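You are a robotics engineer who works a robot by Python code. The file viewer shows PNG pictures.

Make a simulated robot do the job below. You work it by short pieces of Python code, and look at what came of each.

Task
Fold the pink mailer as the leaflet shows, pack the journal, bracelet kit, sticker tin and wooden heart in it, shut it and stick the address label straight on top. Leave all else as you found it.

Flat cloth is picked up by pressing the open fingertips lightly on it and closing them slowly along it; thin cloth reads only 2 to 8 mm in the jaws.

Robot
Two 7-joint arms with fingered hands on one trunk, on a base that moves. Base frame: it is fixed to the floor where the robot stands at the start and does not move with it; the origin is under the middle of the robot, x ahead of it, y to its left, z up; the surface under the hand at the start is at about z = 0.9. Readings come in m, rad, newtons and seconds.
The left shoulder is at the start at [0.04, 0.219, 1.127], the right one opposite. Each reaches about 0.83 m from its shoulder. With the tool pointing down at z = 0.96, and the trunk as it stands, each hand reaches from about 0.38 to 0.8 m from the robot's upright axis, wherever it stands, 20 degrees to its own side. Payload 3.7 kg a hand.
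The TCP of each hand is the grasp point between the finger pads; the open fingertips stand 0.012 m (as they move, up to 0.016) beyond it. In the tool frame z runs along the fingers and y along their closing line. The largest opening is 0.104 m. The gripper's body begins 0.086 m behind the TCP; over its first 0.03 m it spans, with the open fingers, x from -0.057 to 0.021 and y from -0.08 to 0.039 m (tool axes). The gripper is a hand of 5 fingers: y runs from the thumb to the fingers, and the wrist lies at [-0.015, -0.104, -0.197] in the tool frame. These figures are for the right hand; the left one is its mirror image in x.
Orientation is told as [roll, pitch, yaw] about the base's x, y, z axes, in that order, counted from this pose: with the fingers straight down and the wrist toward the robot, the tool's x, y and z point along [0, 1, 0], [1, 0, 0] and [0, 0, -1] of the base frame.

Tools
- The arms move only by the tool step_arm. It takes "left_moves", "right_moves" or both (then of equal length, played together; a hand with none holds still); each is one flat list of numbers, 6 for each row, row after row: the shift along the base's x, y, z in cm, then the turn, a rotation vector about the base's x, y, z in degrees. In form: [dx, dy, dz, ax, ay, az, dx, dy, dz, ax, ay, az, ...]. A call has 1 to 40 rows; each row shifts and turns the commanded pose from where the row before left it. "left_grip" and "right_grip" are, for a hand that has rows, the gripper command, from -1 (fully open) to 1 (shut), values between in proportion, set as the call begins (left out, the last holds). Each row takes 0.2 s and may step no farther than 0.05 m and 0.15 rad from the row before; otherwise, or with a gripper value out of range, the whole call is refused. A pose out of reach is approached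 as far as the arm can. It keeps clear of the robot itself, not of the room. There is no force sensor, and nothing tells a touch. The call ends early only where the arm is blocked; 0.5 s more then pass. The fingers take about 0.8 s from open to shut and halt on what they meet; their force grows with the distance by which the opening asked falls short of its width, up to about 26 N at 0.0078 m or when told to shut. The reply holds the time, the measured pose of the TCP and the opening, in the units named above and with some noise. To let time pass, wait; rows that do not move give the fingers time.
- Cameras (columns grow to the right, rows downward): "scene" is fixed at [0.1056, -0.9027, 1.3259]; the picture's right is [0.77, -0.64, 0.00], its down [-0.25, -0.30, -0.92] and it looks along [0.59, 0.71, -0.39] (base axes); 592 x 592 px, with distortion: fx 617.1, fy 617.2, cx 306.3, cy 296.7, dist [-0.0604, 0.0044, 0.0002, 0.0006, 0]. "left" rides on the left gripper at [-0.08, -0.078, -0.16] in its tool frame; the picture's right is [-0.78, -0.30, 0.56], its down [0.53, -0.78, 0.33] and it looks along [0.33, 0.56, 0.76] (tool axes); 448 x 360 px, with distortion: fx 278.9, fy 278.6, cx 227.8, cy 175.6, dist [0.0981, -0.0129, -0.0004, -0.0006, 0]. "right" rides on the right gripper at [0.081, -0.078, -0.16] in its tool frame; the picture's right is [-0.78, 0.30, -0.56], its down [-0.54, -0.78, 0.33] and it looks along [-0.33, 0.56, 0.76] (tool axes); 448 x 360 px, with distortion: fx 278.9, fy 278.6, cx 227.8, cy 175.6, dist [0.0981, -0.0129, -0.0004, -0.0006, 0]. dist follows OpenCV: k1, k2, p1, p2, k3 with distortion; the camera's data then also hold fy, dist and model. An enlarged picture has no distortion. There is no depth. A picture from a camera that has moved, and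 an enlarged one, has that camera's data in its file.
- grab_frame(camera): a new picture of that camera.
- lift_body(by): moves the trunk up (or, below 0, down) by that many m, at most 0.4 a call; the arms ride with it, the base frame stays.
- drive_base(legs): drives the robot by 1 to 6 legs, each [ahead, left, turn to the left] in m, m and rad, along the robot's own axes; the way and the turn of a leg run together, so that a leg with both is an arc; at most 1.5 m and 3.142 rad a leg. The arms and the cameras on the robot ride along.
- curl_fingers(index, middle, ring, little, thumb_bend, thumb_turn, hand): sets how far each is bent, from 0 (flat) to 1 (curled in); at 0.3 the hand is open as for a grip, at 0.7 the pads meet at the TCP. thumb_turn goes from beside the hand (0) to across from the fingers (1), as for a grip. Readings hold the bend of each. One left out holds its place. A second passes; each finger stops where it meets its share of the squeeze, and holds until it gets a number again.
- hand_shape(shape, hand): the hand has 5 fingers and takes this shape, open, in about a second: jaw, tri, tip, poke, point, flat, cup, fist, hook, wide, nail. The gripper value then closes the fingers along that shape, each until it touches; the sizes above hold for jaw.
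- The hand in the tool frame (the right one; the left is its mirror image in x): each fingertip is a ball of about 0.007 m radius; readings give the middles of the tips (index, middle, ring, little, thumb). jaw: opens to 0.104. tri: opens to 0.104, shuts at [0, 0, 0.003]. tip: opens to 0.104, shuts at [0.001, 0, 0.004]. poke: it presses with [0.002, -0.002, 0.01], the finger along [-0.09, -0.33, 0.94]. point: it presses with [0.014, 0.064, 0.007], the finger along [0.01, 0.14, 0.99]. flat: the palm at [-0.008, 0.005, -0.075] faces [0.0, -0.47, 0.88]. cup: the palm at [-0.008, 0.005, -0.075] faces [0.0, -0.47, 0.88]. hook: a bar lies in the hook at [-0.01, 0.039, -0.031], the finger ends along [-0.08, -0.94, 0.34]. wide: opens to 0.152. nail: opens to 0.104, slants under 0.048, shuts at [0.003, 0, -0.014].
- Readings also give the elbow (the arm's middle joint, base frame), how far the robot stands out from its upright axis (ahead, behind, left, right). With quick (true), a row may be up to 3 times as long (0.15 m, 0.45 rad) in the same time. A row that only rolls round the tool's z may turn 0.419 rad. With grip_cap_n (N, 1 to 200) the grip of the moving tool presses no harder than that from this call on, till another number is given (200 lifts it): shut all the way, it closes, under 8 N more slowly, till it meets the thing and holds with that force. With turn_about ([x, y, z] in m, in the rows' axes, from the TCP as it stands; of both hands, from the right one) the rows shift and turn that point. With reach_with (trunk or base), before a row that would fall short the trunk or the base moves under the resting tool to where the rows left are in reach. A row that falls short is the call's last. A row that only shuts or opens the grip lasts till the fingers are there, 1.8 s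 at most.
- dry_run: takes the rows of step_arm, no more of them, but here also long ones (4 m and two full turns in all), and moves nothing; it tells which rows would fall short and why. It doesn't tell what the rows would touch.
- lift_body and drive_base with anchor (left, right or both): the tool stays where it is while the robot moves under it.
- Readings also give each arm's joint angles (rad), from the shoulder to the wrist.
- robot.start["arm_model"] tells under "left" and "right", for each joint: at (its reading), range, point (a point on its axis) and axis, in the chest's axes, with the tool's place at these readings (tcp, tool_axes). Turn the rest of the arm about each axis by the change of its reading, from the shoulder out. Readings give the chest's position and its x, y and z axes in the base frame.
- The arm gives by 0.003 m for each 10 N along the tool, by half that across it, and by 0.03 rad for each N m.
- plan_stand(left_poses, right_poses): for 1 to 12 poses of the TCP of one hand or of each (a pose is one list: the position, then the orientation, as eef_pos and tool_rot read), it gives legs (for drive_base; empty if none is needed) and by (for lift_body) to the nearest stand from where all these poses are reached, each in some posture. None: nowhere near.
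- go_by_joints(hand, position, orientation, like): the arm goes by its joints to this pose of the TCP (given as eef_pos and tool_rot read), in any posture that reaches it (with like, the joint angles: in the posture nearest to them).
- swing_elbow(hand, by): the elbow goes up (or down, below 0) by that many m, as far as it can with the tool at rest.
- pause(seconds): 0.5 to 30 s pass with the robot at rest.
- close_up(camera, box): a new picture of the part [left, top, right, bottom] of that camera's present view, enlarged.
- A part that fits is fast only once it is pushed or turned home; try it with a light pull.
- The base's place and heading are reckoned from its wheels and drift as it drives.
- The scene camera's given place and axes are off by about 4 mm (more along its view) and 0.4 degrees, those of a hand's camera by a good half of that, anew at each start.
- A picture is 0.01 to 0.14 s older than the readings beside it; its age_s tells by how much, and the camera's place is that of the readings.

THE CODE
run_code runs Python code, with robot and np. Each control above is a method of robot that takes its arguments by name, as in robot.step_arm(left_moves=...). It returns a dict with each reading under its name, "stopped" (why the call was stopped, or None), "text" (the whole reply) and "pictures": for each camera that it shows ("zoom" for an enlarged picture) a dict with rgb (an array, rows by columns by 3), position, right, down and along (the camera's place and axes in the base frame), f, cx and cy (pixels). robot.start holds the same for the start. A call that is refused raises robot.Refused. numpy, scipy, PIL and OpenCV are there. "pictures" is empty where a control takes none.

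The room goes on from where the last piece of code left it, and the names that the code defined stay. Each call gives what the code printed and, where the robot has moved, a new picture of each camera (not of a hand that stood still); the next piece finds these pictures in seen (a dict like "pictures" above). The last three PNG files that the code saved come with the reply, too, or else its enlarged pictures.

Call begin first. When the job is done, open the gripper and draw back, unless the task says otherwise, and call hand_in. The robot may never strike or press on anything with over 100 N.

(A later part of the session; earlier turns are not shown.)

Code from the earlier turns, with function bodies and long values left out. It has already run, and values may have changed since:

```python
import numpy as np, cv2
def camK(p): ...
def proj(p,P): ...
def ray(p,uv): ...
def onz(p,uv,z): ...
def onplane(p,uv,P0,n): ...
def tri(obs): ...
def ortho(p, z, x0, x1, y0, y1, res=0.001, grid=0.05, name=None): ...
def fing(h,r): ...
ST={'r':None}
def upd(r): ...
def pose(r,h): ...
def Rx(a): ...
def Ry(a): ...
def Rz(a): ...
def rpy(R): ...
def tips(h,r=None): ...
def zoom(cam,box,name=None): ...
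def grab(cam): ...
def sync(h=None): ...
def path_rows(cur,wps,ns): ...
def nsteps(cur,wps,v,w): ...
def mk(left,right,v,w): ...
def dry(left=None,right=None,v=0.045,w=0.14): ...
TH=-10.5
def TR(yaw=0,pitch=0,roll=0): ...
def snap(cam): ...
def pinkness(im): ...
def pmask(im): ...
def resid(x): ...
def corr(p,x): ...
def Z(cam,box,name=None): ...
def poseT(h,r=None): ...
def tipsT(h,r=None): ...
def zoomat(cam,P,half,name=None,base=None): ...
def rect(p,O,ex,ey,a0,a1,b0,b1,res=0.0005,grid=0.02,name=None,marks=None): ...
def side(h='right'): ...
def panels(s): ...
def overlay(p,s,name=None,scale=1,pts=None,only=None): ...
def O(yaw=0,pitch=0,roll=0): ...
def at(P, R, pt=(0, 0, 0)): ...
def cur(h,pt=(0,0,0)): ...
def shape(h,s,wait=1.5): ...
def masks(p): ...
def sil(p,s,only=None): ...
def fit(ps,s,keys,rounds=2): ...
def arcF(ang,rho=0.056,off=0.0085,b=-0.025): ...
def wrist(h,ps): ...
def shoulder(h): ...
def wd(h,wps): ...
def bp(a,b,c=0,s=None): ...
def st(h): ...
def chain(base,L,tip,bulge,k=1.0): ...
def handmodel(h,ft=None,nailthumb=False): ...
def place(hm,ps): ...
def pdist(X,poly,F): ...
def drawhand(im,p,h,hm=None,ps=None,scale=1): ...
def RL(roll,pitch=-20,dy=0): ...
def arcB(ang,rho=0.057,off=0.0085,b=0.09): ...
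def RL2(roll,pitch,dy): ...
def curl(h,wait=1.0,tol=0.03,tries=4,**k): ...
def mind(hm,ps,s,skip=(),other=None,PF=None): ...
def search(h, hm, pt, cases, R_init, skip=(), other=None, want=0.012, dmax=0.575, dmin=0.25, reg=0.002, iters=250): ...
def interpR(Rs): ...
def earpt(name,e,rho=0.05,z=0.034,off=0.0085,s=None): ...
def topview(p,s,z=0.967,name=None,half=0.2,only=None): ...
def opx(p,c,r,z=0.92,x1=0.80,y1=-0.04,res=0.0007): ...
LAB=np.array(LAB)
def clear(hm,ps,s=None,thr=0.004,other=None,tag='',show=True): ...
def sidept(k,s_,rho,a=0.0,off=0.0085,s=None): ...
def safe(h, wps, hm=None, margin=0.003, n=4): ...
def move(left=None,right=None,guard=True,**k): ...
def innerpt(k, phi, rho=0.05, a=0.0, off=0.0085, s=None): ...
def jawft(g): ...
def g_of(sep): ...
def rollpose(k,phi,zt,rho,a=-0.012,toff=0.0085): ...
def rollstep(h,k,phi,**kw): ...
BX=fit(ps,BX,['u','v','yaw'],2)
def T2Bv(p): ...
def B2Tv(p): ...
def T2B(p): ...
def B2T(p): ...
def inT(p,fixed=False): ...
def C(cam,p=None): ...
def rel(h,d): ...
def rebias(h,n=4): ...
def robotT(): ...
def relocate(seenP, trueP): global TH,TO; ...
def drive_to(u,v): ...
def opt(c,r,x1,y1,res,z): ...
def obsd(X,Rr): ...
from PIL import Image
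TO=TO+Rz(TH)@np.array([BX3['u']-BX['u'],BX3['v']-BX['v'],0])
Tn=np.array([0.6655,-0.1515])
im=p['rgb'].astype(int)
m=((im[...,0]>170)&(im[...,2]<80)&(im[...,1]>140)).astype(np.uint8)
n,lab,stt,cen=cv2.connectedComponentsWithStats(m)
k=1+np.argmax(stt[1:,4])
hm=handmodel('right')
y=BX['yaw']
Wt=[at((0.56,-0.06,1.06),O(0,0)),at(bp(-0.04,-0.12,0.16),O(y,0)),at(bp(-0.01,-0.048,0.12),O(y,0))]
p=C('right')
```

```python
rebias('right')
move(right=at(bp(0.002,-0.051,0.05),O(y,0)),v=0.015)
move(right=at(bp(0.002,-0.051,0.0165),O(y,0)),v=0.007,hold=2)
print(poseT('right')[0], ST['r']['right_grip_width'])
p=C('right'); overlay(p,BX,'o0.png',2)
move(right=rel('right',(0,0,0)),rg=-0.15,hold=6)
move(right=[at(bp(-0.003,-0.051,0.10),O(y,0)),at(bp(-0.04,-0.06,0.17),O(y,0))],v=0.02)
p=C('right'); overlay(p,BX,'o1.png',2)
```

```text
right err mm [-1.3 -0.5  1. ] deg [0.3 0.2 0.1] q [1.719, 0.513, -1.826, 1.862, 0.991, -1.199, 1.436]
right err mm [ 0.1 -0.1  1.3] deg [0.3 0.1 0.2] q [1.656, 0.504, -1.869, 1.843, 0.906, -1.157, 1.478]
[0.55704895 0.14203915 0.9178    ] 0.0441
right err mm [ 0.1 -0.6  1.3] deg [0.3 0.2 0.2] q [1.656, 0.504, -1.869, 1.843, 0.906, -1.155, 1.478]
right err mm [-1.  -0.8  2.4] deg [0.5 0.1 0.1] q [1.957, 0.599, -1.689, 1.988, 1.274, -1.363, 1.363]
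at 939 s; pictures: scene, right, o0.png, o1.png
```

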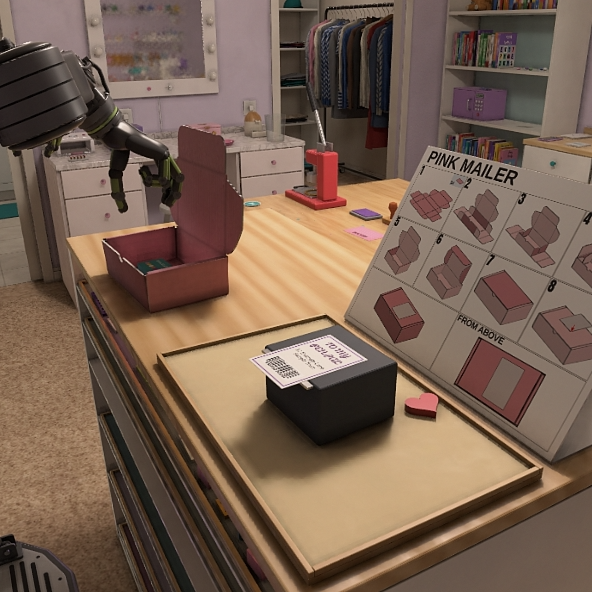

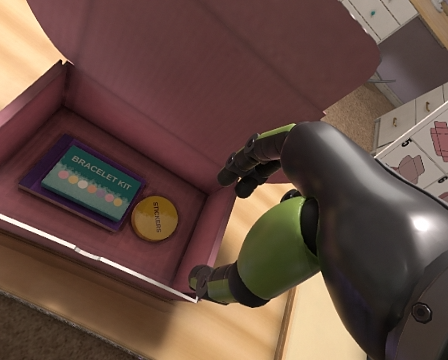

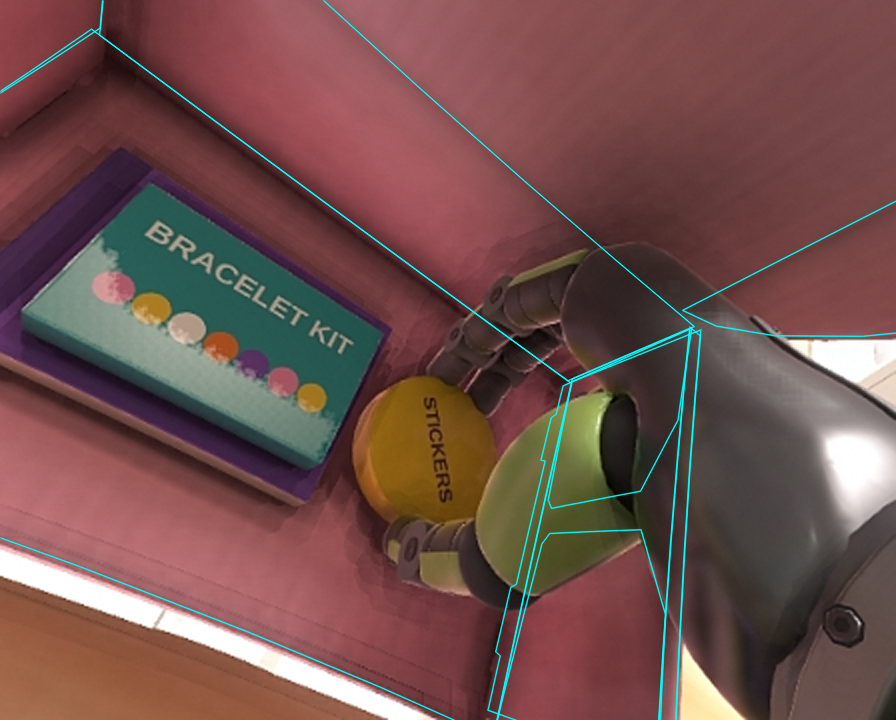

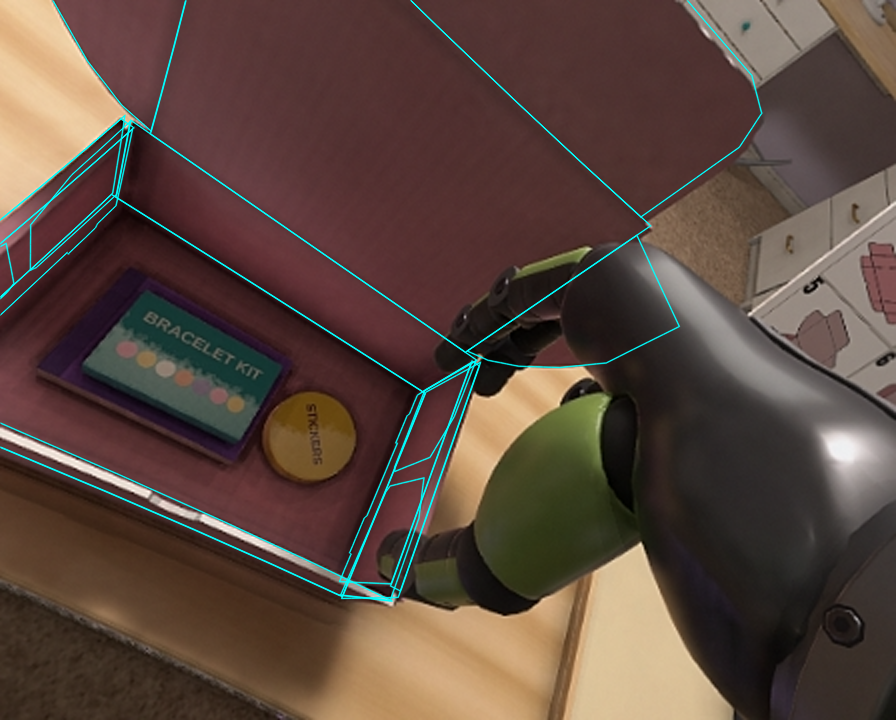

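```python
BX=fit([Z('scene',[30,80,350,380]),C('right'),C('left')],BX,['u','v','yaw'],2)
move(right=[at((0.47,0.08,1.11),O(4,0)),at((0.445,0.02,1.11),O(4,0))],v=0.03)
drive_to(0.091,-0.236)
print(poseT('right')[0],poseT('left')[0])
p=C('right'); ortho(p,0.9837,0.46,0.70,-0.44,-0.20,0.0003,0.02,'o1.png'); print(LAB)
```

```text
{'u': 0.5506, 'v': 0.1905, 'yaw': 4.2}
right err mm [-0.1  1.   0.8] deg [ 0.6 -0.   0.3] q [2.089, 1.012, -1.616, 2.265, 1.438, -1.449, 1.204]
None (array([ 0.0905, -0.2579]), np.float64(-0.62))
[ 0.49582205 -0.43742169  1.1108    ] [0.43893694 0.00613929 1.119     ]
[[ 0.62204598 -0.2798334   0.9843785 ]
 [ 0.62664749 -0.35607922  0.98353482]
 [ 0.51287513 -0.36202353  0.9835251 ]
 [ 0.50826291 -0.28655797  0.98361215]]
at 945 s; pictures: scene, right, left, o1.png
```

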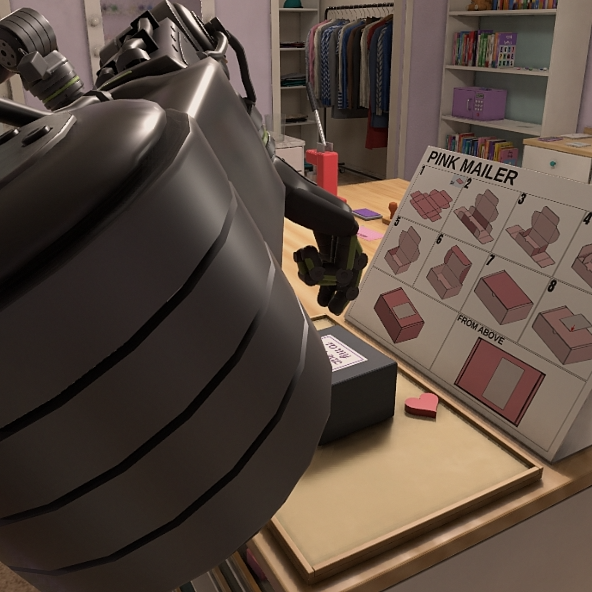

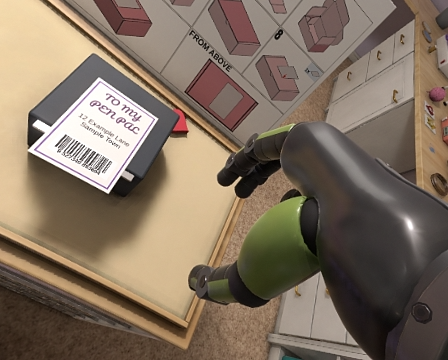

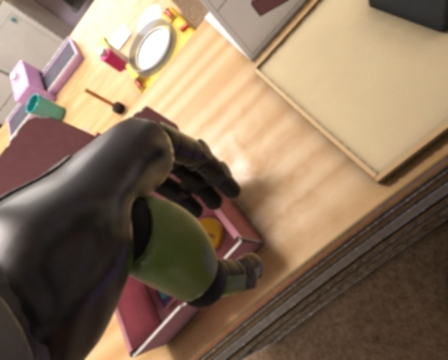

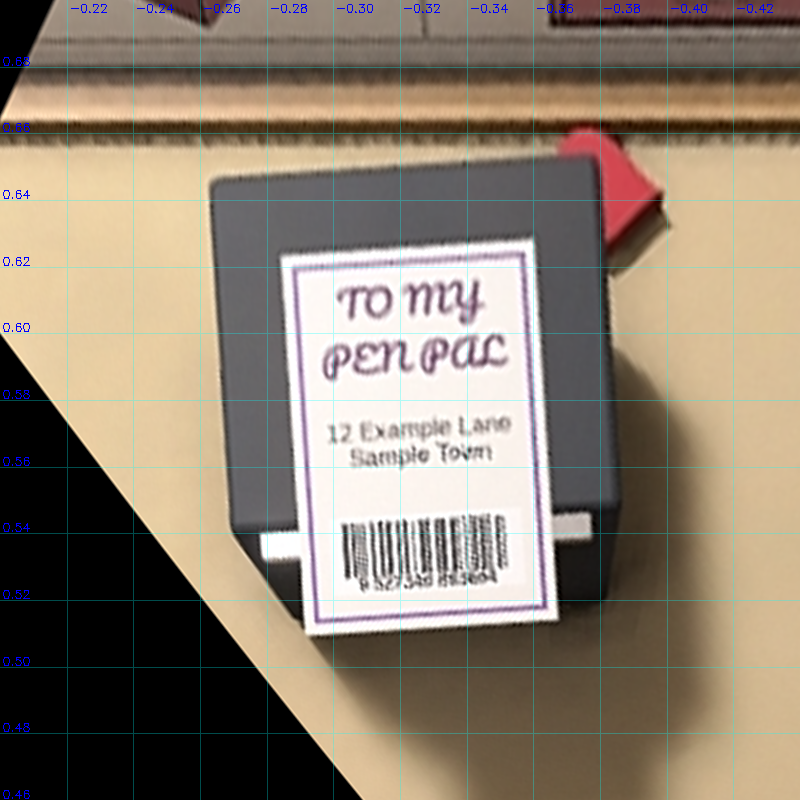

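```python
seen=np.array([[0.70-y_*0.0003,-0.20-x_*0.0003] for x_,y_ in [(281,255),(533,239),(558,620),(307,635)]])
d=(seen-LAB[:,:2]).mean(0); print(d); TO=TO+Rz(TH)@np.r_[d,0]; print(robotT())
hm=handmodel('right')
W=[at((0.54,-0.44,1.10),O(30,0)),at((0.61,-0.44,1.07),O(70,0)),at((0.675,-0.42,1.03),O(88,0)),at((0.685,-0.40,0.985),O(88,0))]
for w in W: clear(hm,w,None,0.03)
wd('right',W+[at((0.694,-0.383,0.918),O(90,0))])
print(dry(right=W+[at((0.694,-0.383,0.918),O(90,0))]))
```

```text
[ 0.00136712 -0.00480147]
(array([ 0.0892, -0.2533]), np.float64(-0.62))
 
 
 
 indexT/BLOCK:15
  wrist [ 0.457 -0.505  1.297] d 0.355
  wrist [ 0.589 -0.543  1.267] d 0.477
  wrist [ 0.686 -0.524  1.227] d 0.564
  wrist [ 0.696 -0.504  1.182] d 0.570
  wrist [ 0.709 -0.487  1.115] d 0.584
every row is in reach
right fingertips at the last pose, as now bent (base frame): [[0.61, -0.468, 0.914], [0.628, -0.471, 0.914], [0.636, -0.518, 0.973], [0.646, -0.521, 0.979], [0.605, -0.544, 0.914]]
{'stopped': None, 'text': 'every row is in reach\nright fingertips at the last pose, as now bent (base frame): [[0.61, -0.468, 0.914], [0.628, -0.471, 0.914], [0.636, -0.518, 0.973], [0.646, -0.521, 0.979], [0.605, -0.544, 0.914]]', 'every row is in reach': '', 'right fingertips at the last pose, as now bent (base frame)': [[0.61, -0.468, 0.914], [0.628, -0.471, 0.914], [0.636, -0.518, 0.973], [0.646, -0.521, 0.979], [0.605, -0.544, 0.914]], 'pictures': {}}
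at 945 s; pictures: scene
```

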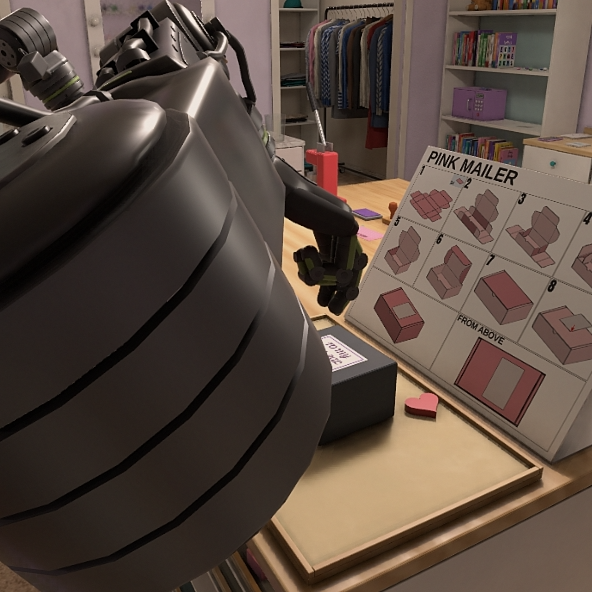

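```python
clear(hm,at((0.694,-0.383,0.918),O(90,0)),None,0.04)
W[-1]=at((0.691,-0.395,0.985),O(90,0))
move(right=W,v=0.025,w=0.1,guard=False)
rebias('right')
p=C('right'); ortho(p,0.916,0.63,0.76,-0.45,-0.32,0.0002,0.01,'o1.png')
```

```text
thumbT/TRAY:-7 indexT/table:7 middleT/table:7 thumbT/table:8 middle2/table:18 index2/table:21 index1/BLOCK:23 little1/LEAFLET:24 thumb2/table:28
right err mm [ 0.5  0.  -2.2] deg [ 0.3  0.1 -0.2] q [1.545, 0.433, -1.454, 0.805, 2.093, -1.403, -1.241]
at 952 s; pictures: scene, right, o1.png
```

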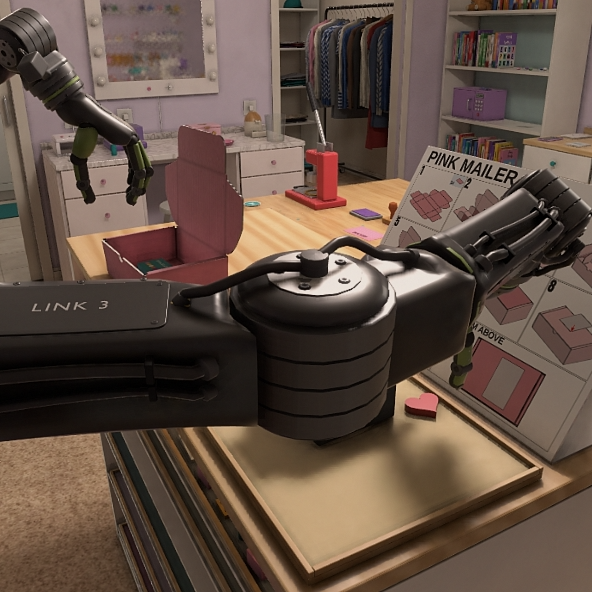

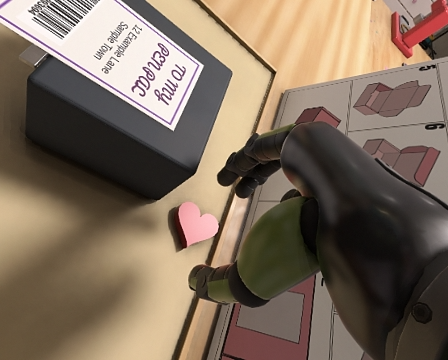

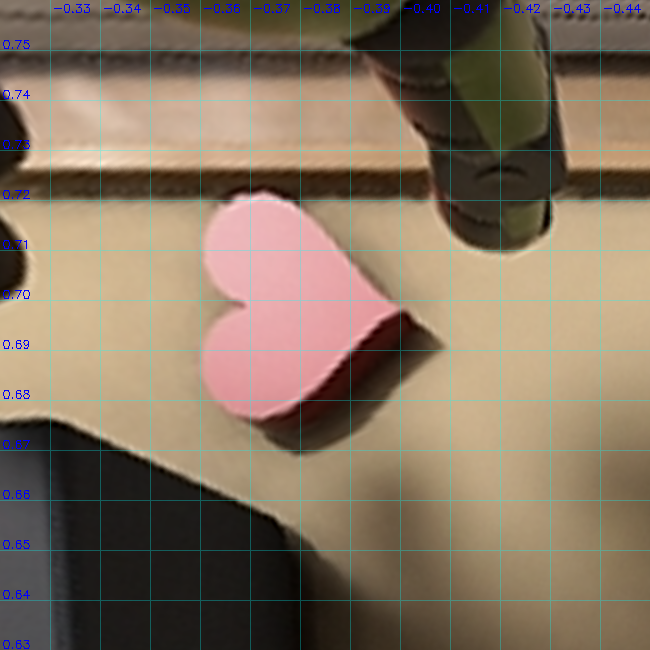

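```python
pA=p
move(right=at((0.695,-0.383,0.942),O(89,0)),v=0.012,guard=False,rg=-0.12,hold=2)
print(np.round(tipsT('right'),4),ST['r']['right_grip_width'])
pB=C('right'); ortho(pB,0.916,0.63,0.76,-0.45,-0.32,0.0002,0.01,'o1.png')
Image.fromarray(pB['rgb']).resize((896,720)).save('r0.png')
```

```text
right err mm [-1.2 -0.1  1.1] deg [-0.1 -0.1  0.2] q [1.47, 0.403, -1.452, 0.794, 2.058, -1.33, -1.262]
[[ 0.6848 -0.3475  0.9397]
 [ 0.7031 -0.3466  0.9394]
 [ 0.7189 -0.3898  0.9981]
 [ 0.7293 -0.3916  1.004 ]
 [ 0.6936 -0.4197  0.9399]] 0.0576
at 953 s; pictures: scene, right, o1.png, r0.png
```

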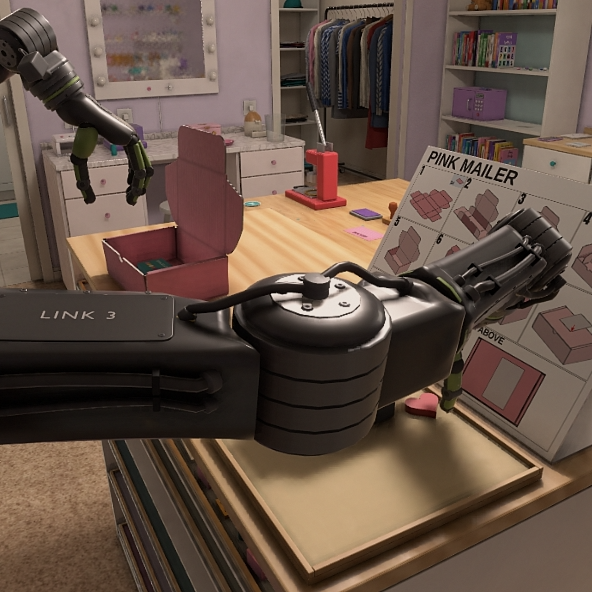

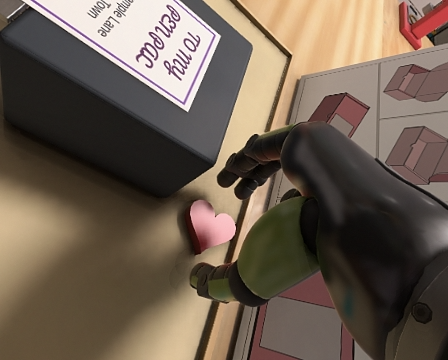

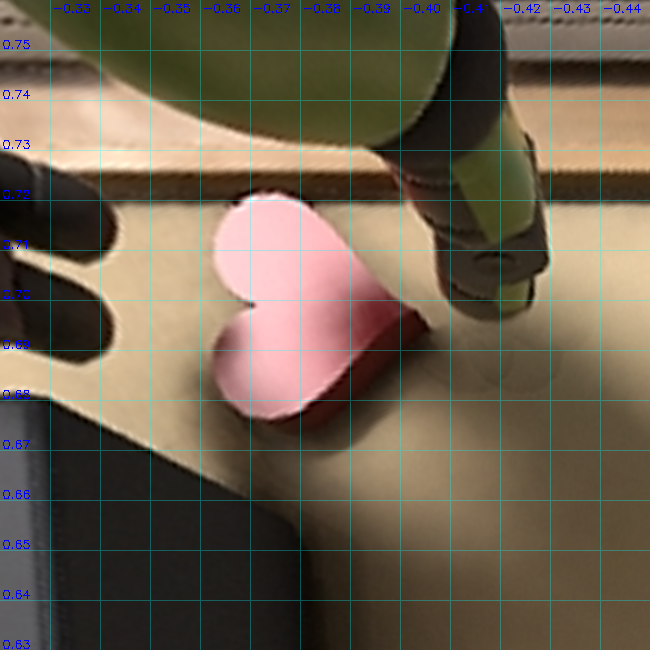

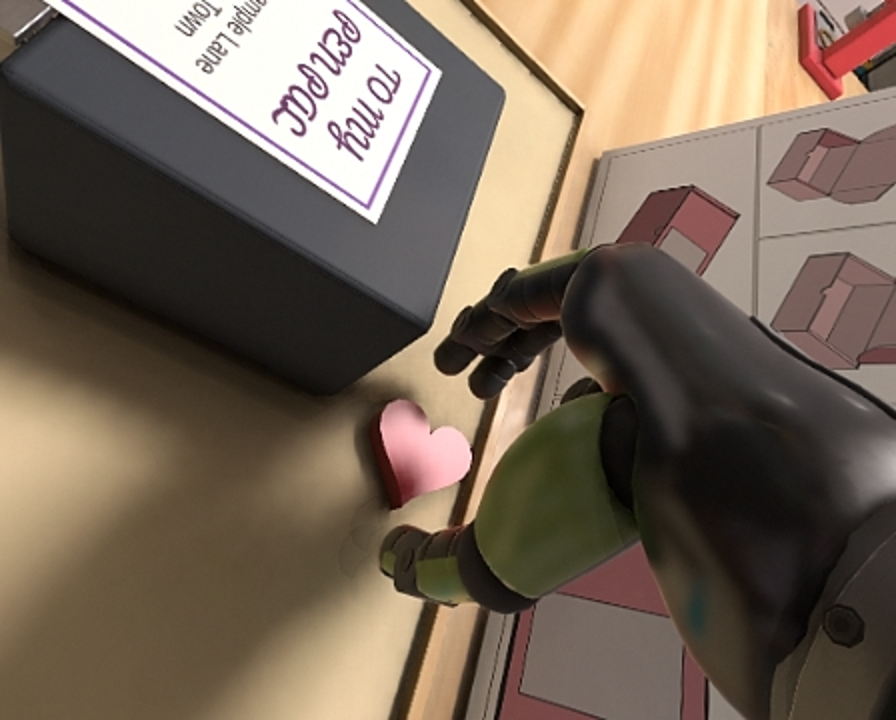

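```python
move(right=at((0.700,-0.3812,0.932),O(87.5,0)),v=0.006,guard=False,hold=2)
e=poseT('right')[0]-np.array([0.699,-0.381,0.932]); print(e)
P,R=cur('right')
move(right=at((P[0]-e[0],P[1]-e[1],0.9175),R),v=0.005,guard=False,hold=2)
print(np.round(tipsT('right'),4),poseT('right')[0])
pB=C('right'); ortho(pB,0.916,0.63,0.76,-0.45,-0.32,0.0002,0.01,'o1.png')
```

```text
right err mm [-0.1 -1.5  1.2] deg [-0.1  0.   0. ] q [1.454, 0.384, -1.45, 0.756, 2.049, -1.311, -1.26]
[ 0.00090611 -0.00174455  0.0012    ]
right err mm [-0.7  0.3  1.8] deg [-0.1  0.   0.1] q [1.429, 0.379, -1.447, 0.754, 2.04, -1.292, -1.269]
[[ 0.6905 -0.3434  0.9159]
 [ 0.7087 -0.343   0.9156]
 [ 0.7234 -0.3865  0.9743]
 [ 0.7338 -0.3887  0.9802]
 [ 0.6972 -0.4157  0.9161]] [ 0.69842701 -0.37915397  0.9193    ]
at 955 s; pictures: scene, right, o1.png
```

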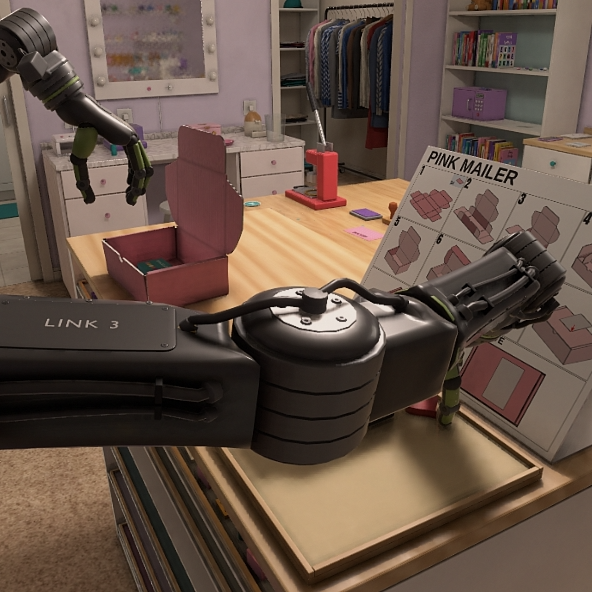

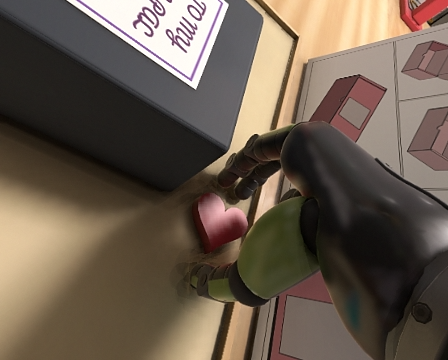

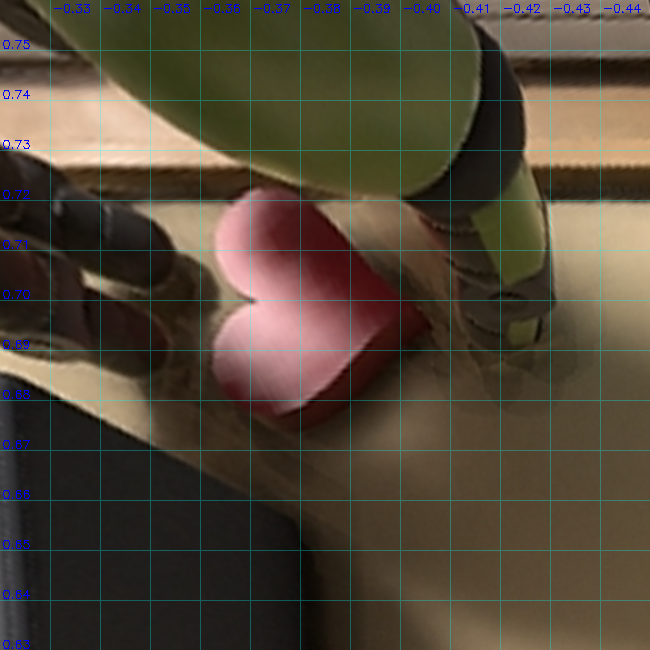

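```python
move(right=rel('right',(0.0012,-0.0005,-0.003)),v=0.003,guard=False,hold=2)
print(np.round(tipsT('right'),4),poseT('right')[0])
move(right=rel('right',(0,0,0)),rg=1,grip_cap_n=7.5,guard=False,hold=8)
print(np.round(tipsT('right'),4),poseT('right')[0],ST['r']['right_grip_width'])
pB=C('right'); ortho(pB,0.916,0.63,0.76,-0.45,-0.32,0.0002,0.01,'o1.png')
```

```text
right err mm [-1.3  0.9  5.4] deg [-0.1  0.   0.1] q [1.428, 0.37, -1.443, 0.738, 2.039, -1.295, -1.278]
[[ 0.6931 -0.342   0.9154]
 [ 0.7091 -0.3432  0.917 ]
 [ 0.724  -0.3864  0.9749]
 [ 0.7344 -0.3886  0.9808]
 [ 0.6978 -0.4156  0.9167]] [ 0.69901696 -0.37904463  0.9199    ]
right err mm [-0.1  2.1  6.2] deg [ 0.2 -0.1  0.1] q [1.428, 0.37, -1.442, 0.738, 2.042, -1.295, -1.278]
[[ 0.692  -0.3628  0.9166]
 [ 0.7091 -0.3728  0.9165]
 [ 0.7252 -0.3855  0.9757]
 [ 0.7355 -0.3877  0.9816]
 [ 0.6993 -0.4132  0.9175]] [ 0.70022951 -0.37790457  0.9207    ] 0.0243
at 959 s; pictures: scene, right, o1.png
```

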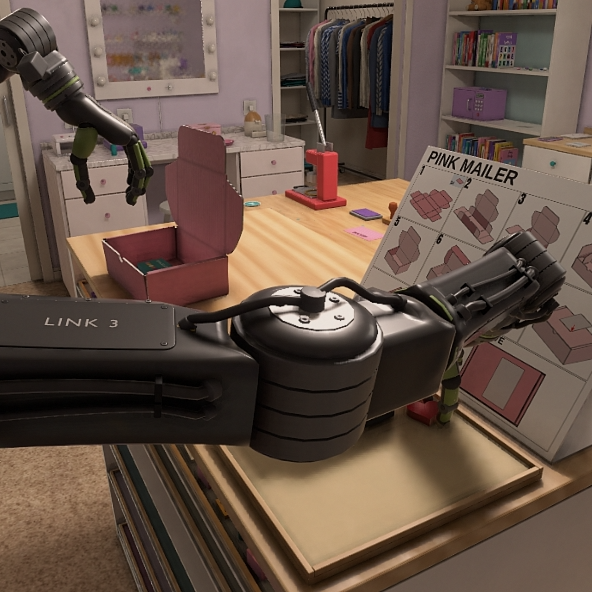

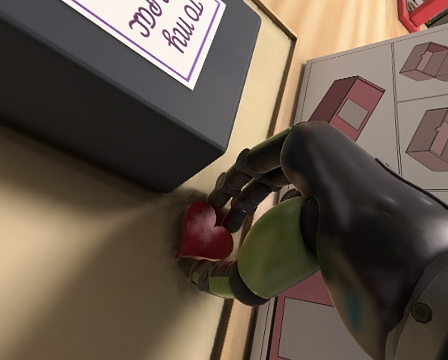

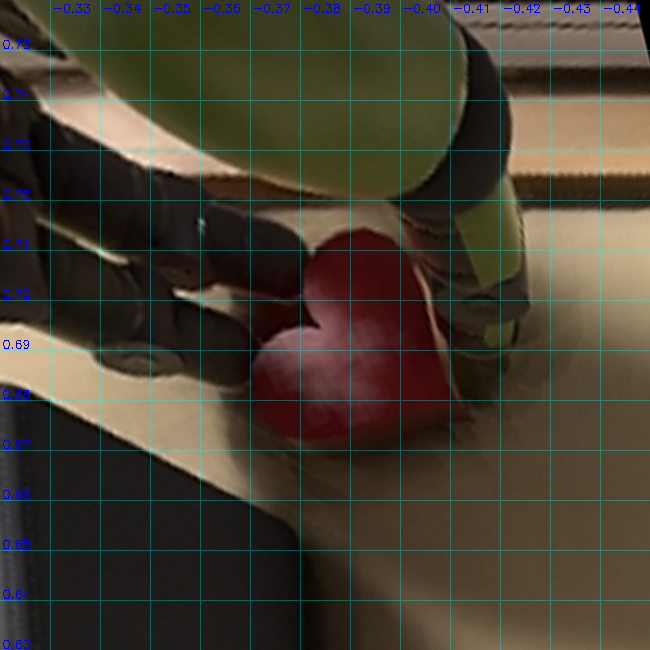

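```python
move(right=rel('right',(0,0,0.022)),v=0.004,guard=False,hold=3)
print(np.round(tipsT('right'),4),poseT('right')[0],ST['r']['right_grip_width'])
p=Z('right',[130,150,310,295],'z0.png'); Z('scene',[380,350,480,450],'z1.png')
```

```text
right err mm [-0.8  1.6  2.4] deg [-0.2  0.  -0.1] q [1.466, 0.382, -1.47, 0.757, 2.066, -1.306, -1.255]
[[ 0.6903 -0.3758  0.9341]
 [ 0.708  -0.3765  0.9356]
 [ 0.7249 -0.3858  0.9975]
 [ 0.7349 -0.3874  1.0043]
 [ 0.6994 -0.3827  0.9367]] [ 0.69949758 -0.37834533  0.9389    ] 0.0001
at 961 s; pictures: scene, right, z0.png, z1.png
```

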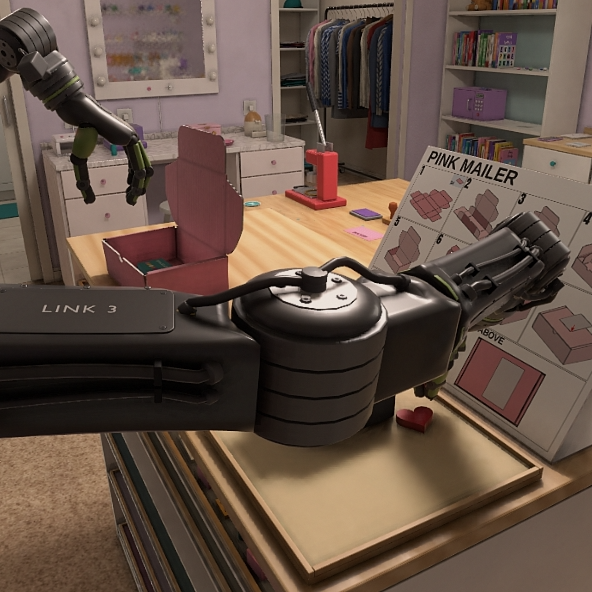

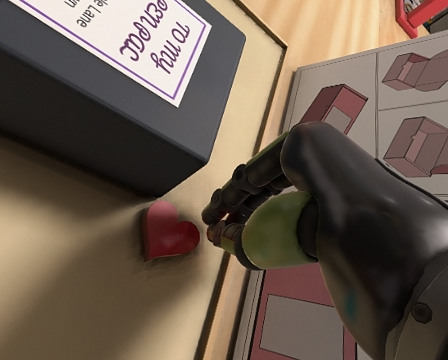

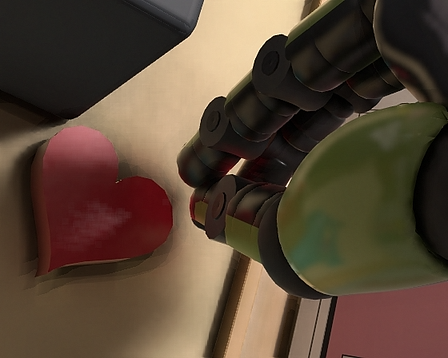

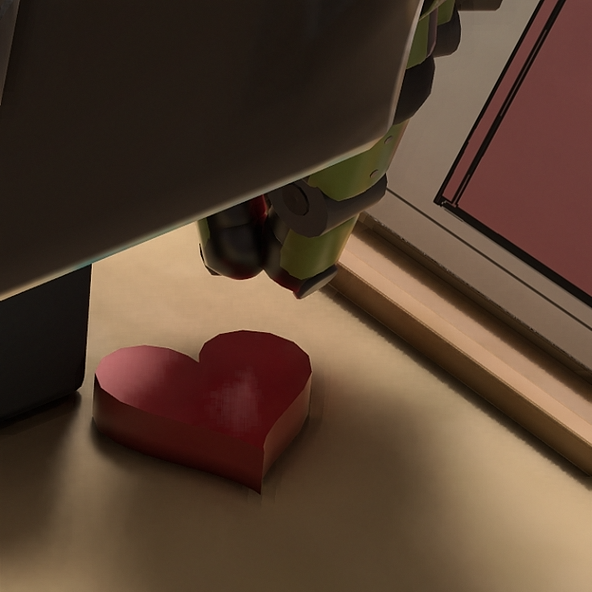

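```python
move(right=at((0.693,-0.395,0.975),O(87.5,0)),v=0.012,guard=False,hold=2)
move(right=rel('right',(0,0,0)),rg=-0.12,grip_cap_n=200,guard=False,hold=4)
p=C('right'); ortho(p,0.918,0.61,0.74,-0.46,-0.33,0.0002,0.01,'o1.png'); ortho(p,0.908,0.61,0.74,-0.46,-0.33,0.0002,0.01,'o2.png')
```

```text
right err mm [-0.  -0.4  1.7] deg [-0.1  0.   0.1] q [1.517, 0.445, -1.443, 0.836, 2.059, -1.358, -1.204]
right err mm [-0.  -0.2  1.4] deg [-0.1  0.   0.1] q [1.517, 0.445, -1.443, 0.834, 2.059, -1.358, -1.204]
at 965 s; pictures: scene, right, o1.png, o2.png
```

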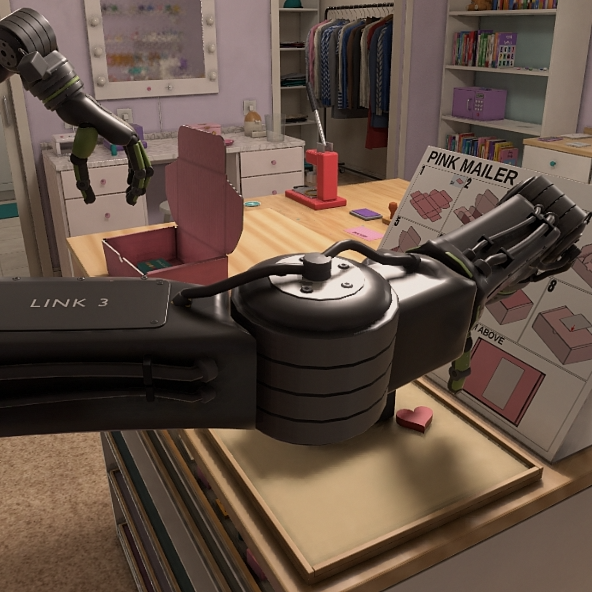

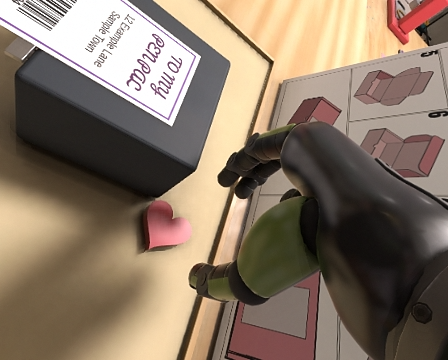

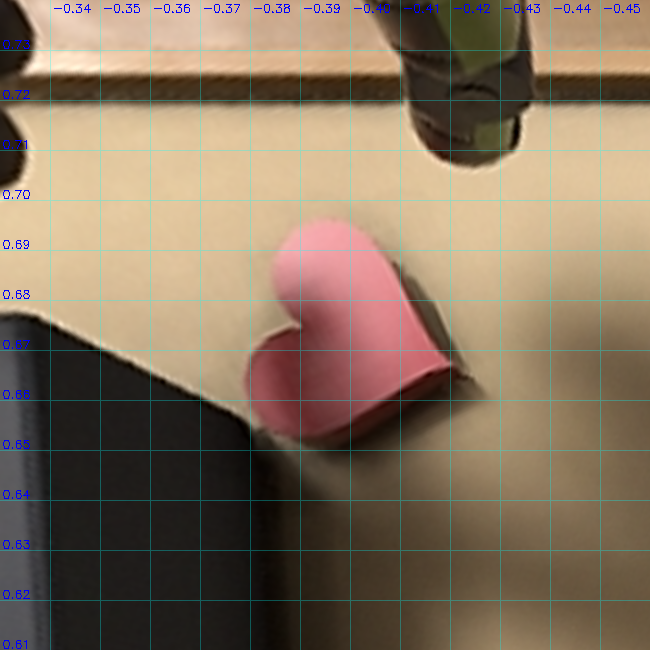

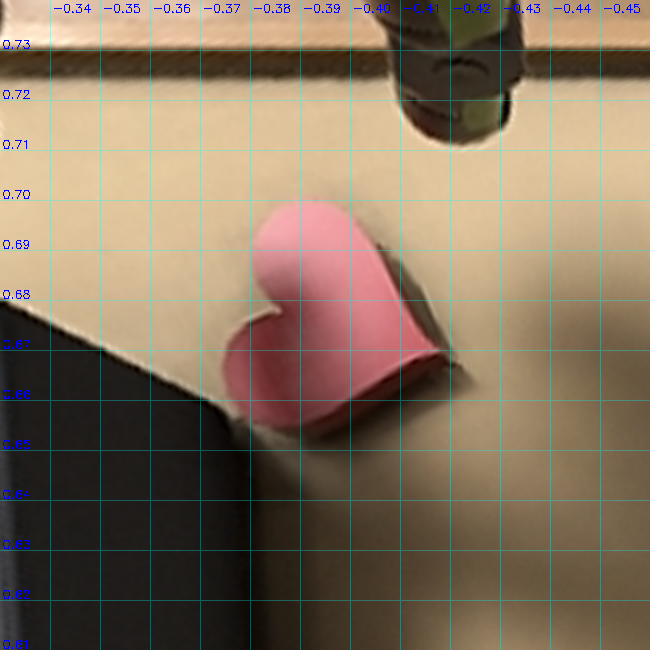

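```python
hm=handmodel('right')
H=np.array([0.678,-0.399]); Hy=30
W=[at((0.675,-0.41,1.01),O(80,0)),at((0.672,-0.41,1.01),O(Hy,0)),at((H[0],H[1]-0.002,0.95),O(Hy,0))]
for w in W+[at((H[0],H[1],0.92),O(Hy,0))]: clear(hm,w,None,0.03)
move(right=W,v=0.015,w=0.1,guard=False)
rebias('right')
p=C('right'); ortho(p,0.918,0.61,0.74,-0.46,-0.33,0.0002,0.01,'o1.png'); print(np.round(tipsT('right'),4),poseT('right')[0])
```

```text
indexT/BLOCK:20
 
 middleT/TRAY:18 middle2/LEAFLET:28
 indexT/TRAY:-7 middleT/table:9 indexT/table:9 thumbT/table:11 middle2/LEAFLET:18 middle2/table:20 index2/table:23 thumb1/BLOCK:24
right err mm [-1.3 -0.1 -0.2] deg [-0.1  0.3 -0.1] q [1.642, 0.714, -1.763, 1.543, 1.395, -0.817, 0.396]
[[ 0.7026 -0.3752  0.946 ]
 [ 0.7123 -0.3911  0.9458]
 [ 0.6831 -0.4257  1.0049]
 [ 0.6874 -0.4371  1.0121]
 [ 0.6444 -0.4198  0.9479]] [ 0.67646303 -0.40112449  0.95      ]
at 970 s; pictures: scene, right, o1.png
```

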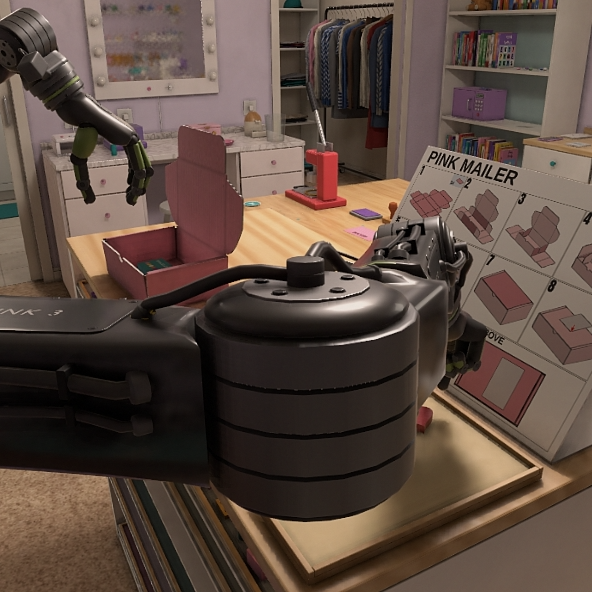

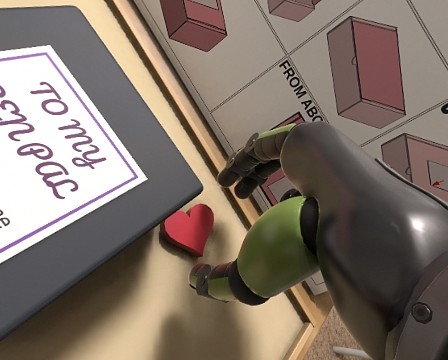

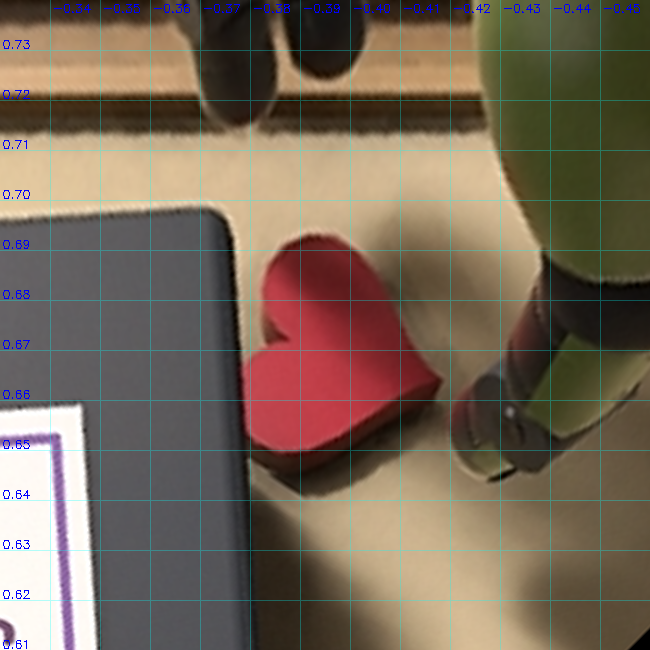

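```python
H=np.array([0.6755,-0.3972]); Hy=28.5
move(right=at((H[0],H[1],0.930),O(Hy,0)),v=0.007,guard=False,hold=2)
e=poseT('right')[0]-np.array([H[0],H[1],0.930]); print(e)
P,R=cur('right')
move(right=at((P[0]-e[0],P[1]-e[1],0.9195-e[2]),R),v=0.004,guard=False,hold=2)
print(np.round(tipsT('right'),4),poseT('right')[0])
p=C('right'); ortho(p,0.917,0.61,0.74,-0.46,-0.33,0.0002,0.01,'o1.png')
```

```text
right err mm [0.1 0.7 1.2] deg [ 0.1 -0.4  0.2] q [1.609, 0.705, -1.778, 1.56, 1.309, -0.787, 0.483]
[0.00010652 0.00069681 0.0012    ]
right err mm [1.7 1.  2. ] deg [ 0.1 -0.4  0.2] q [1.602, 0.698, -1.806, 1.55, 1.299, -0.754, 0.494]
[[ 0.7039 -0.3716  0.9167]
 [ 0.7132 -0.3877  0.9165]
 [ 0.6826 -0.4218  0.9752]
 [ 0.6866 -0.4333  0.9824]
 [ 0.6447 -0.4149  0.9178]] [ 0.67711065 -0.39693634  0.9203    ]
at 973 s; pictures: scene, right, o1.png
```

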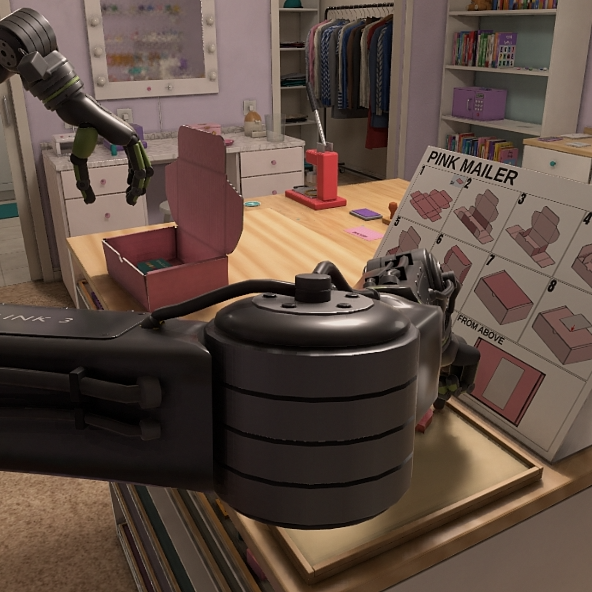

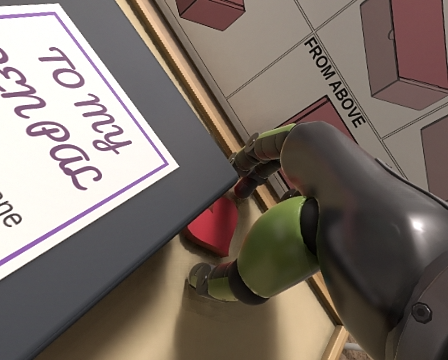

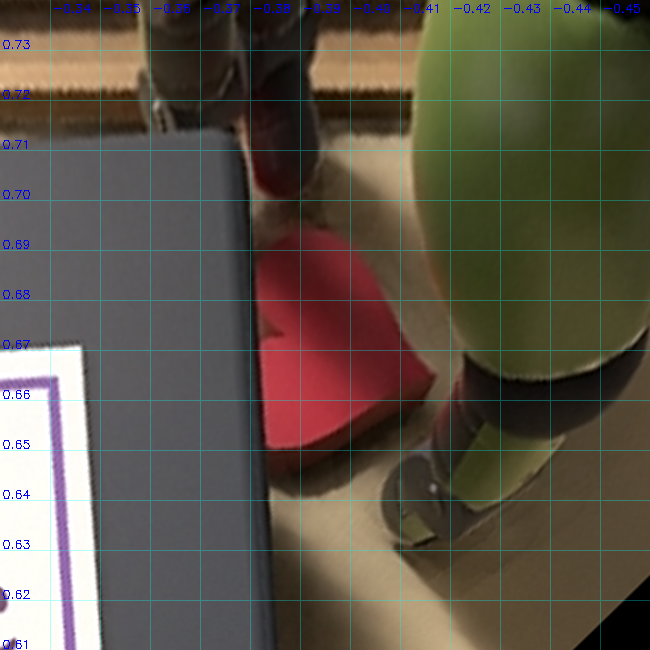

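```python
move(right=rel('right',(0.001,-0.0018,0.0003)),v=0.003,guard=False,hold=2)
move(right=rel('right',(0,0,0)),rg=1,grip_cap_n=6,guard=False,hold=8)
print(np.round(tipsT('right'),4),poseT('right')[0],ST['r']['right_grip_width'])
p=C('right'); ortho(p,0.917,0.61,0.74,-0.46,-0.33,0.0002,0.01,'o1.png')
move(right=rel('right',(0,-0.004,0.012)),v=0.003,guard=False,hold=3)
print(np.round(tipsT('right'),4),poseT('right')[0],ST['r']['right_grip_width'])
p=Z('right',[140,150,320,295],'z0.png')
```

```text
right err mm [0.7 0.6 2.8] deg [ 0.1 -0.4  0.2] q [1.6, 0.7, -1.805, 1.545, 1.304, -0.752, 0.485]
right err mm [0.8 0.8 3.1] deg [ 0.1 -0.5  0.1] q [1.6, 0.702, -1.805, 1.546, 1.304, -0.752, 0.485]
[[ 0.6903 -0.3818  0.9166]
 [ 0.6989 -0.3971  0.9173]
 [ 0.685  -0.4223  0.9851]
 [ 0.6892 -0.4343  0.9918]
 [ 0.6529 -0.4123  0.9185]] [ 0.67716192 -0.39885919  0.9217    ] 0.0275
right err mm [ 1.5 -0.3  1.8] deg [ 0.  -0.3 -0. ] q [1.62, 0.717, -1.792, 1.553, 1.33, -0.773, 0.461]
[[ 0.6911 -0.387   0.9273]
 [ 0.6996 -0.4022  0.9279]
 [ 0.685  -0.4282  0.9975]
 [ 0.6901 -0.4394  1.0024]
 [ 0.6536 -0.4174  0.9293]] [ 0.67791289 -0.40400856  0.9324    ] 0.0274
at 978 s; pictures: scene, right, o1.png, z0.png
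```

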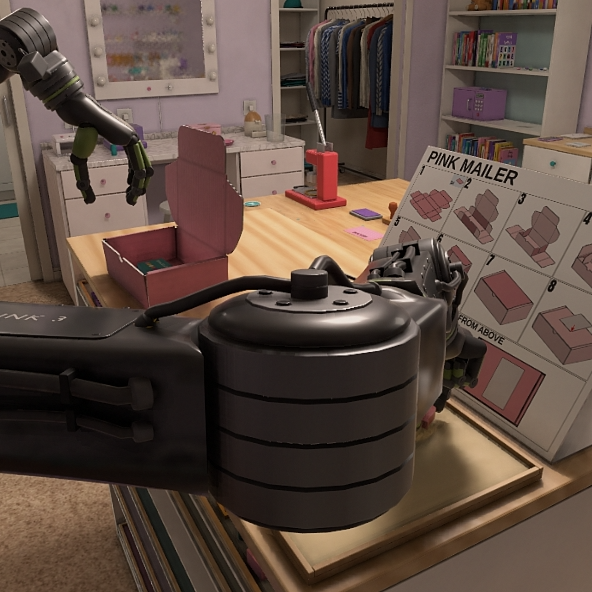

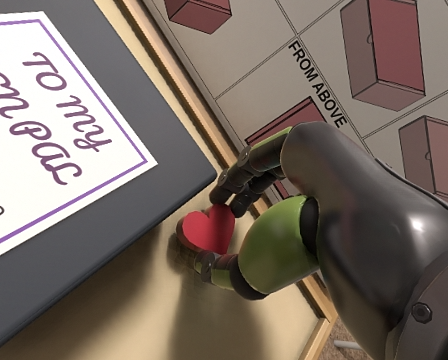

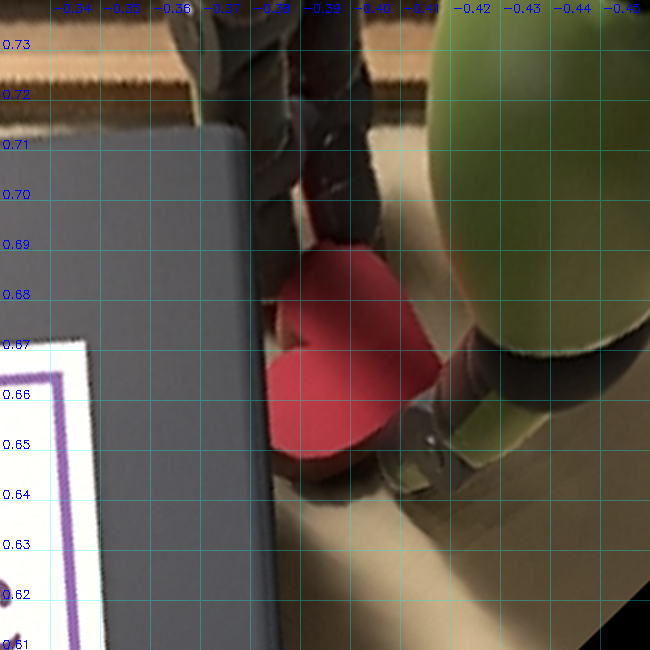

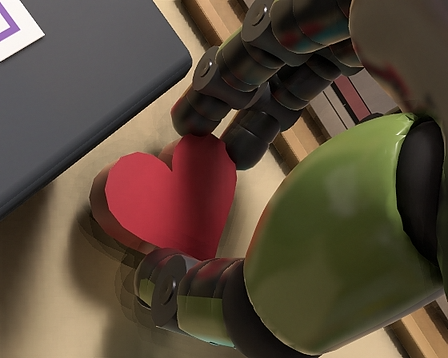

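```python
for i in range(2):
    upd(robot.pause(seconds=1.5)); print(ST['r']['right_grip_width'],ST['r']['right_fingertips'])
move(right=[at((0.672,-0.425,0.95),O(Hy,0)),at((0.65,-0.44,1.03),O(Hy,0))],v=0.012,guard=False)
print(ST['r']['right_grip_width'])
move(right=at((0.54,-0.44,1.09),O(4,0)),v=0.018,w=0.08)
print(ST['r']['right_grip_width'],ST['r']['right_fingertips'])
p=Z('right',[140,150,320,295],'z0.png')
```

```text
0.0274 [[0.0087, 0.0197, 0.0052], [-0.0088, 0.0199, 0.0046], [-0.0248, -0.005, -0.0651], [-0.0371, -0.0058, -0.07], [-0.0002, -0.0278, 0.003]]
0.0274 [[0.0087, 0.0197, 0.0052], [-0.0088, 0.0199, 0.0046], [-0.0248, -0.005, -0.0651], [-0.0371, -0.0058, -0.07], [-0.0002, -0.0278, 0.003]]
right err mm [-0.   0.8  3.1] deg [ 0.  -0.3 -0. ] q [1.808, 0.853, -1.726, 1.667, 1.51, -0.96, 0.361]
0.0274
right err mm [-0.3  1.2  1.7] deg [-0.4 -0.2  0.1] q [2.023, 0.974, -1.693, 2.15, 1.335, -1.356, 1.134]
0.0276 [[0.0087, 0.0197, 0.0052], [-0.0088, 0.0199, 0.0046], [-0.0248, -0.005, -0.0651], [-0.0371, -0.0058, -0.07], [-0.0002, -0.0278, 0.003]]
at 987 s; pictures: scene, right, z0.png
```

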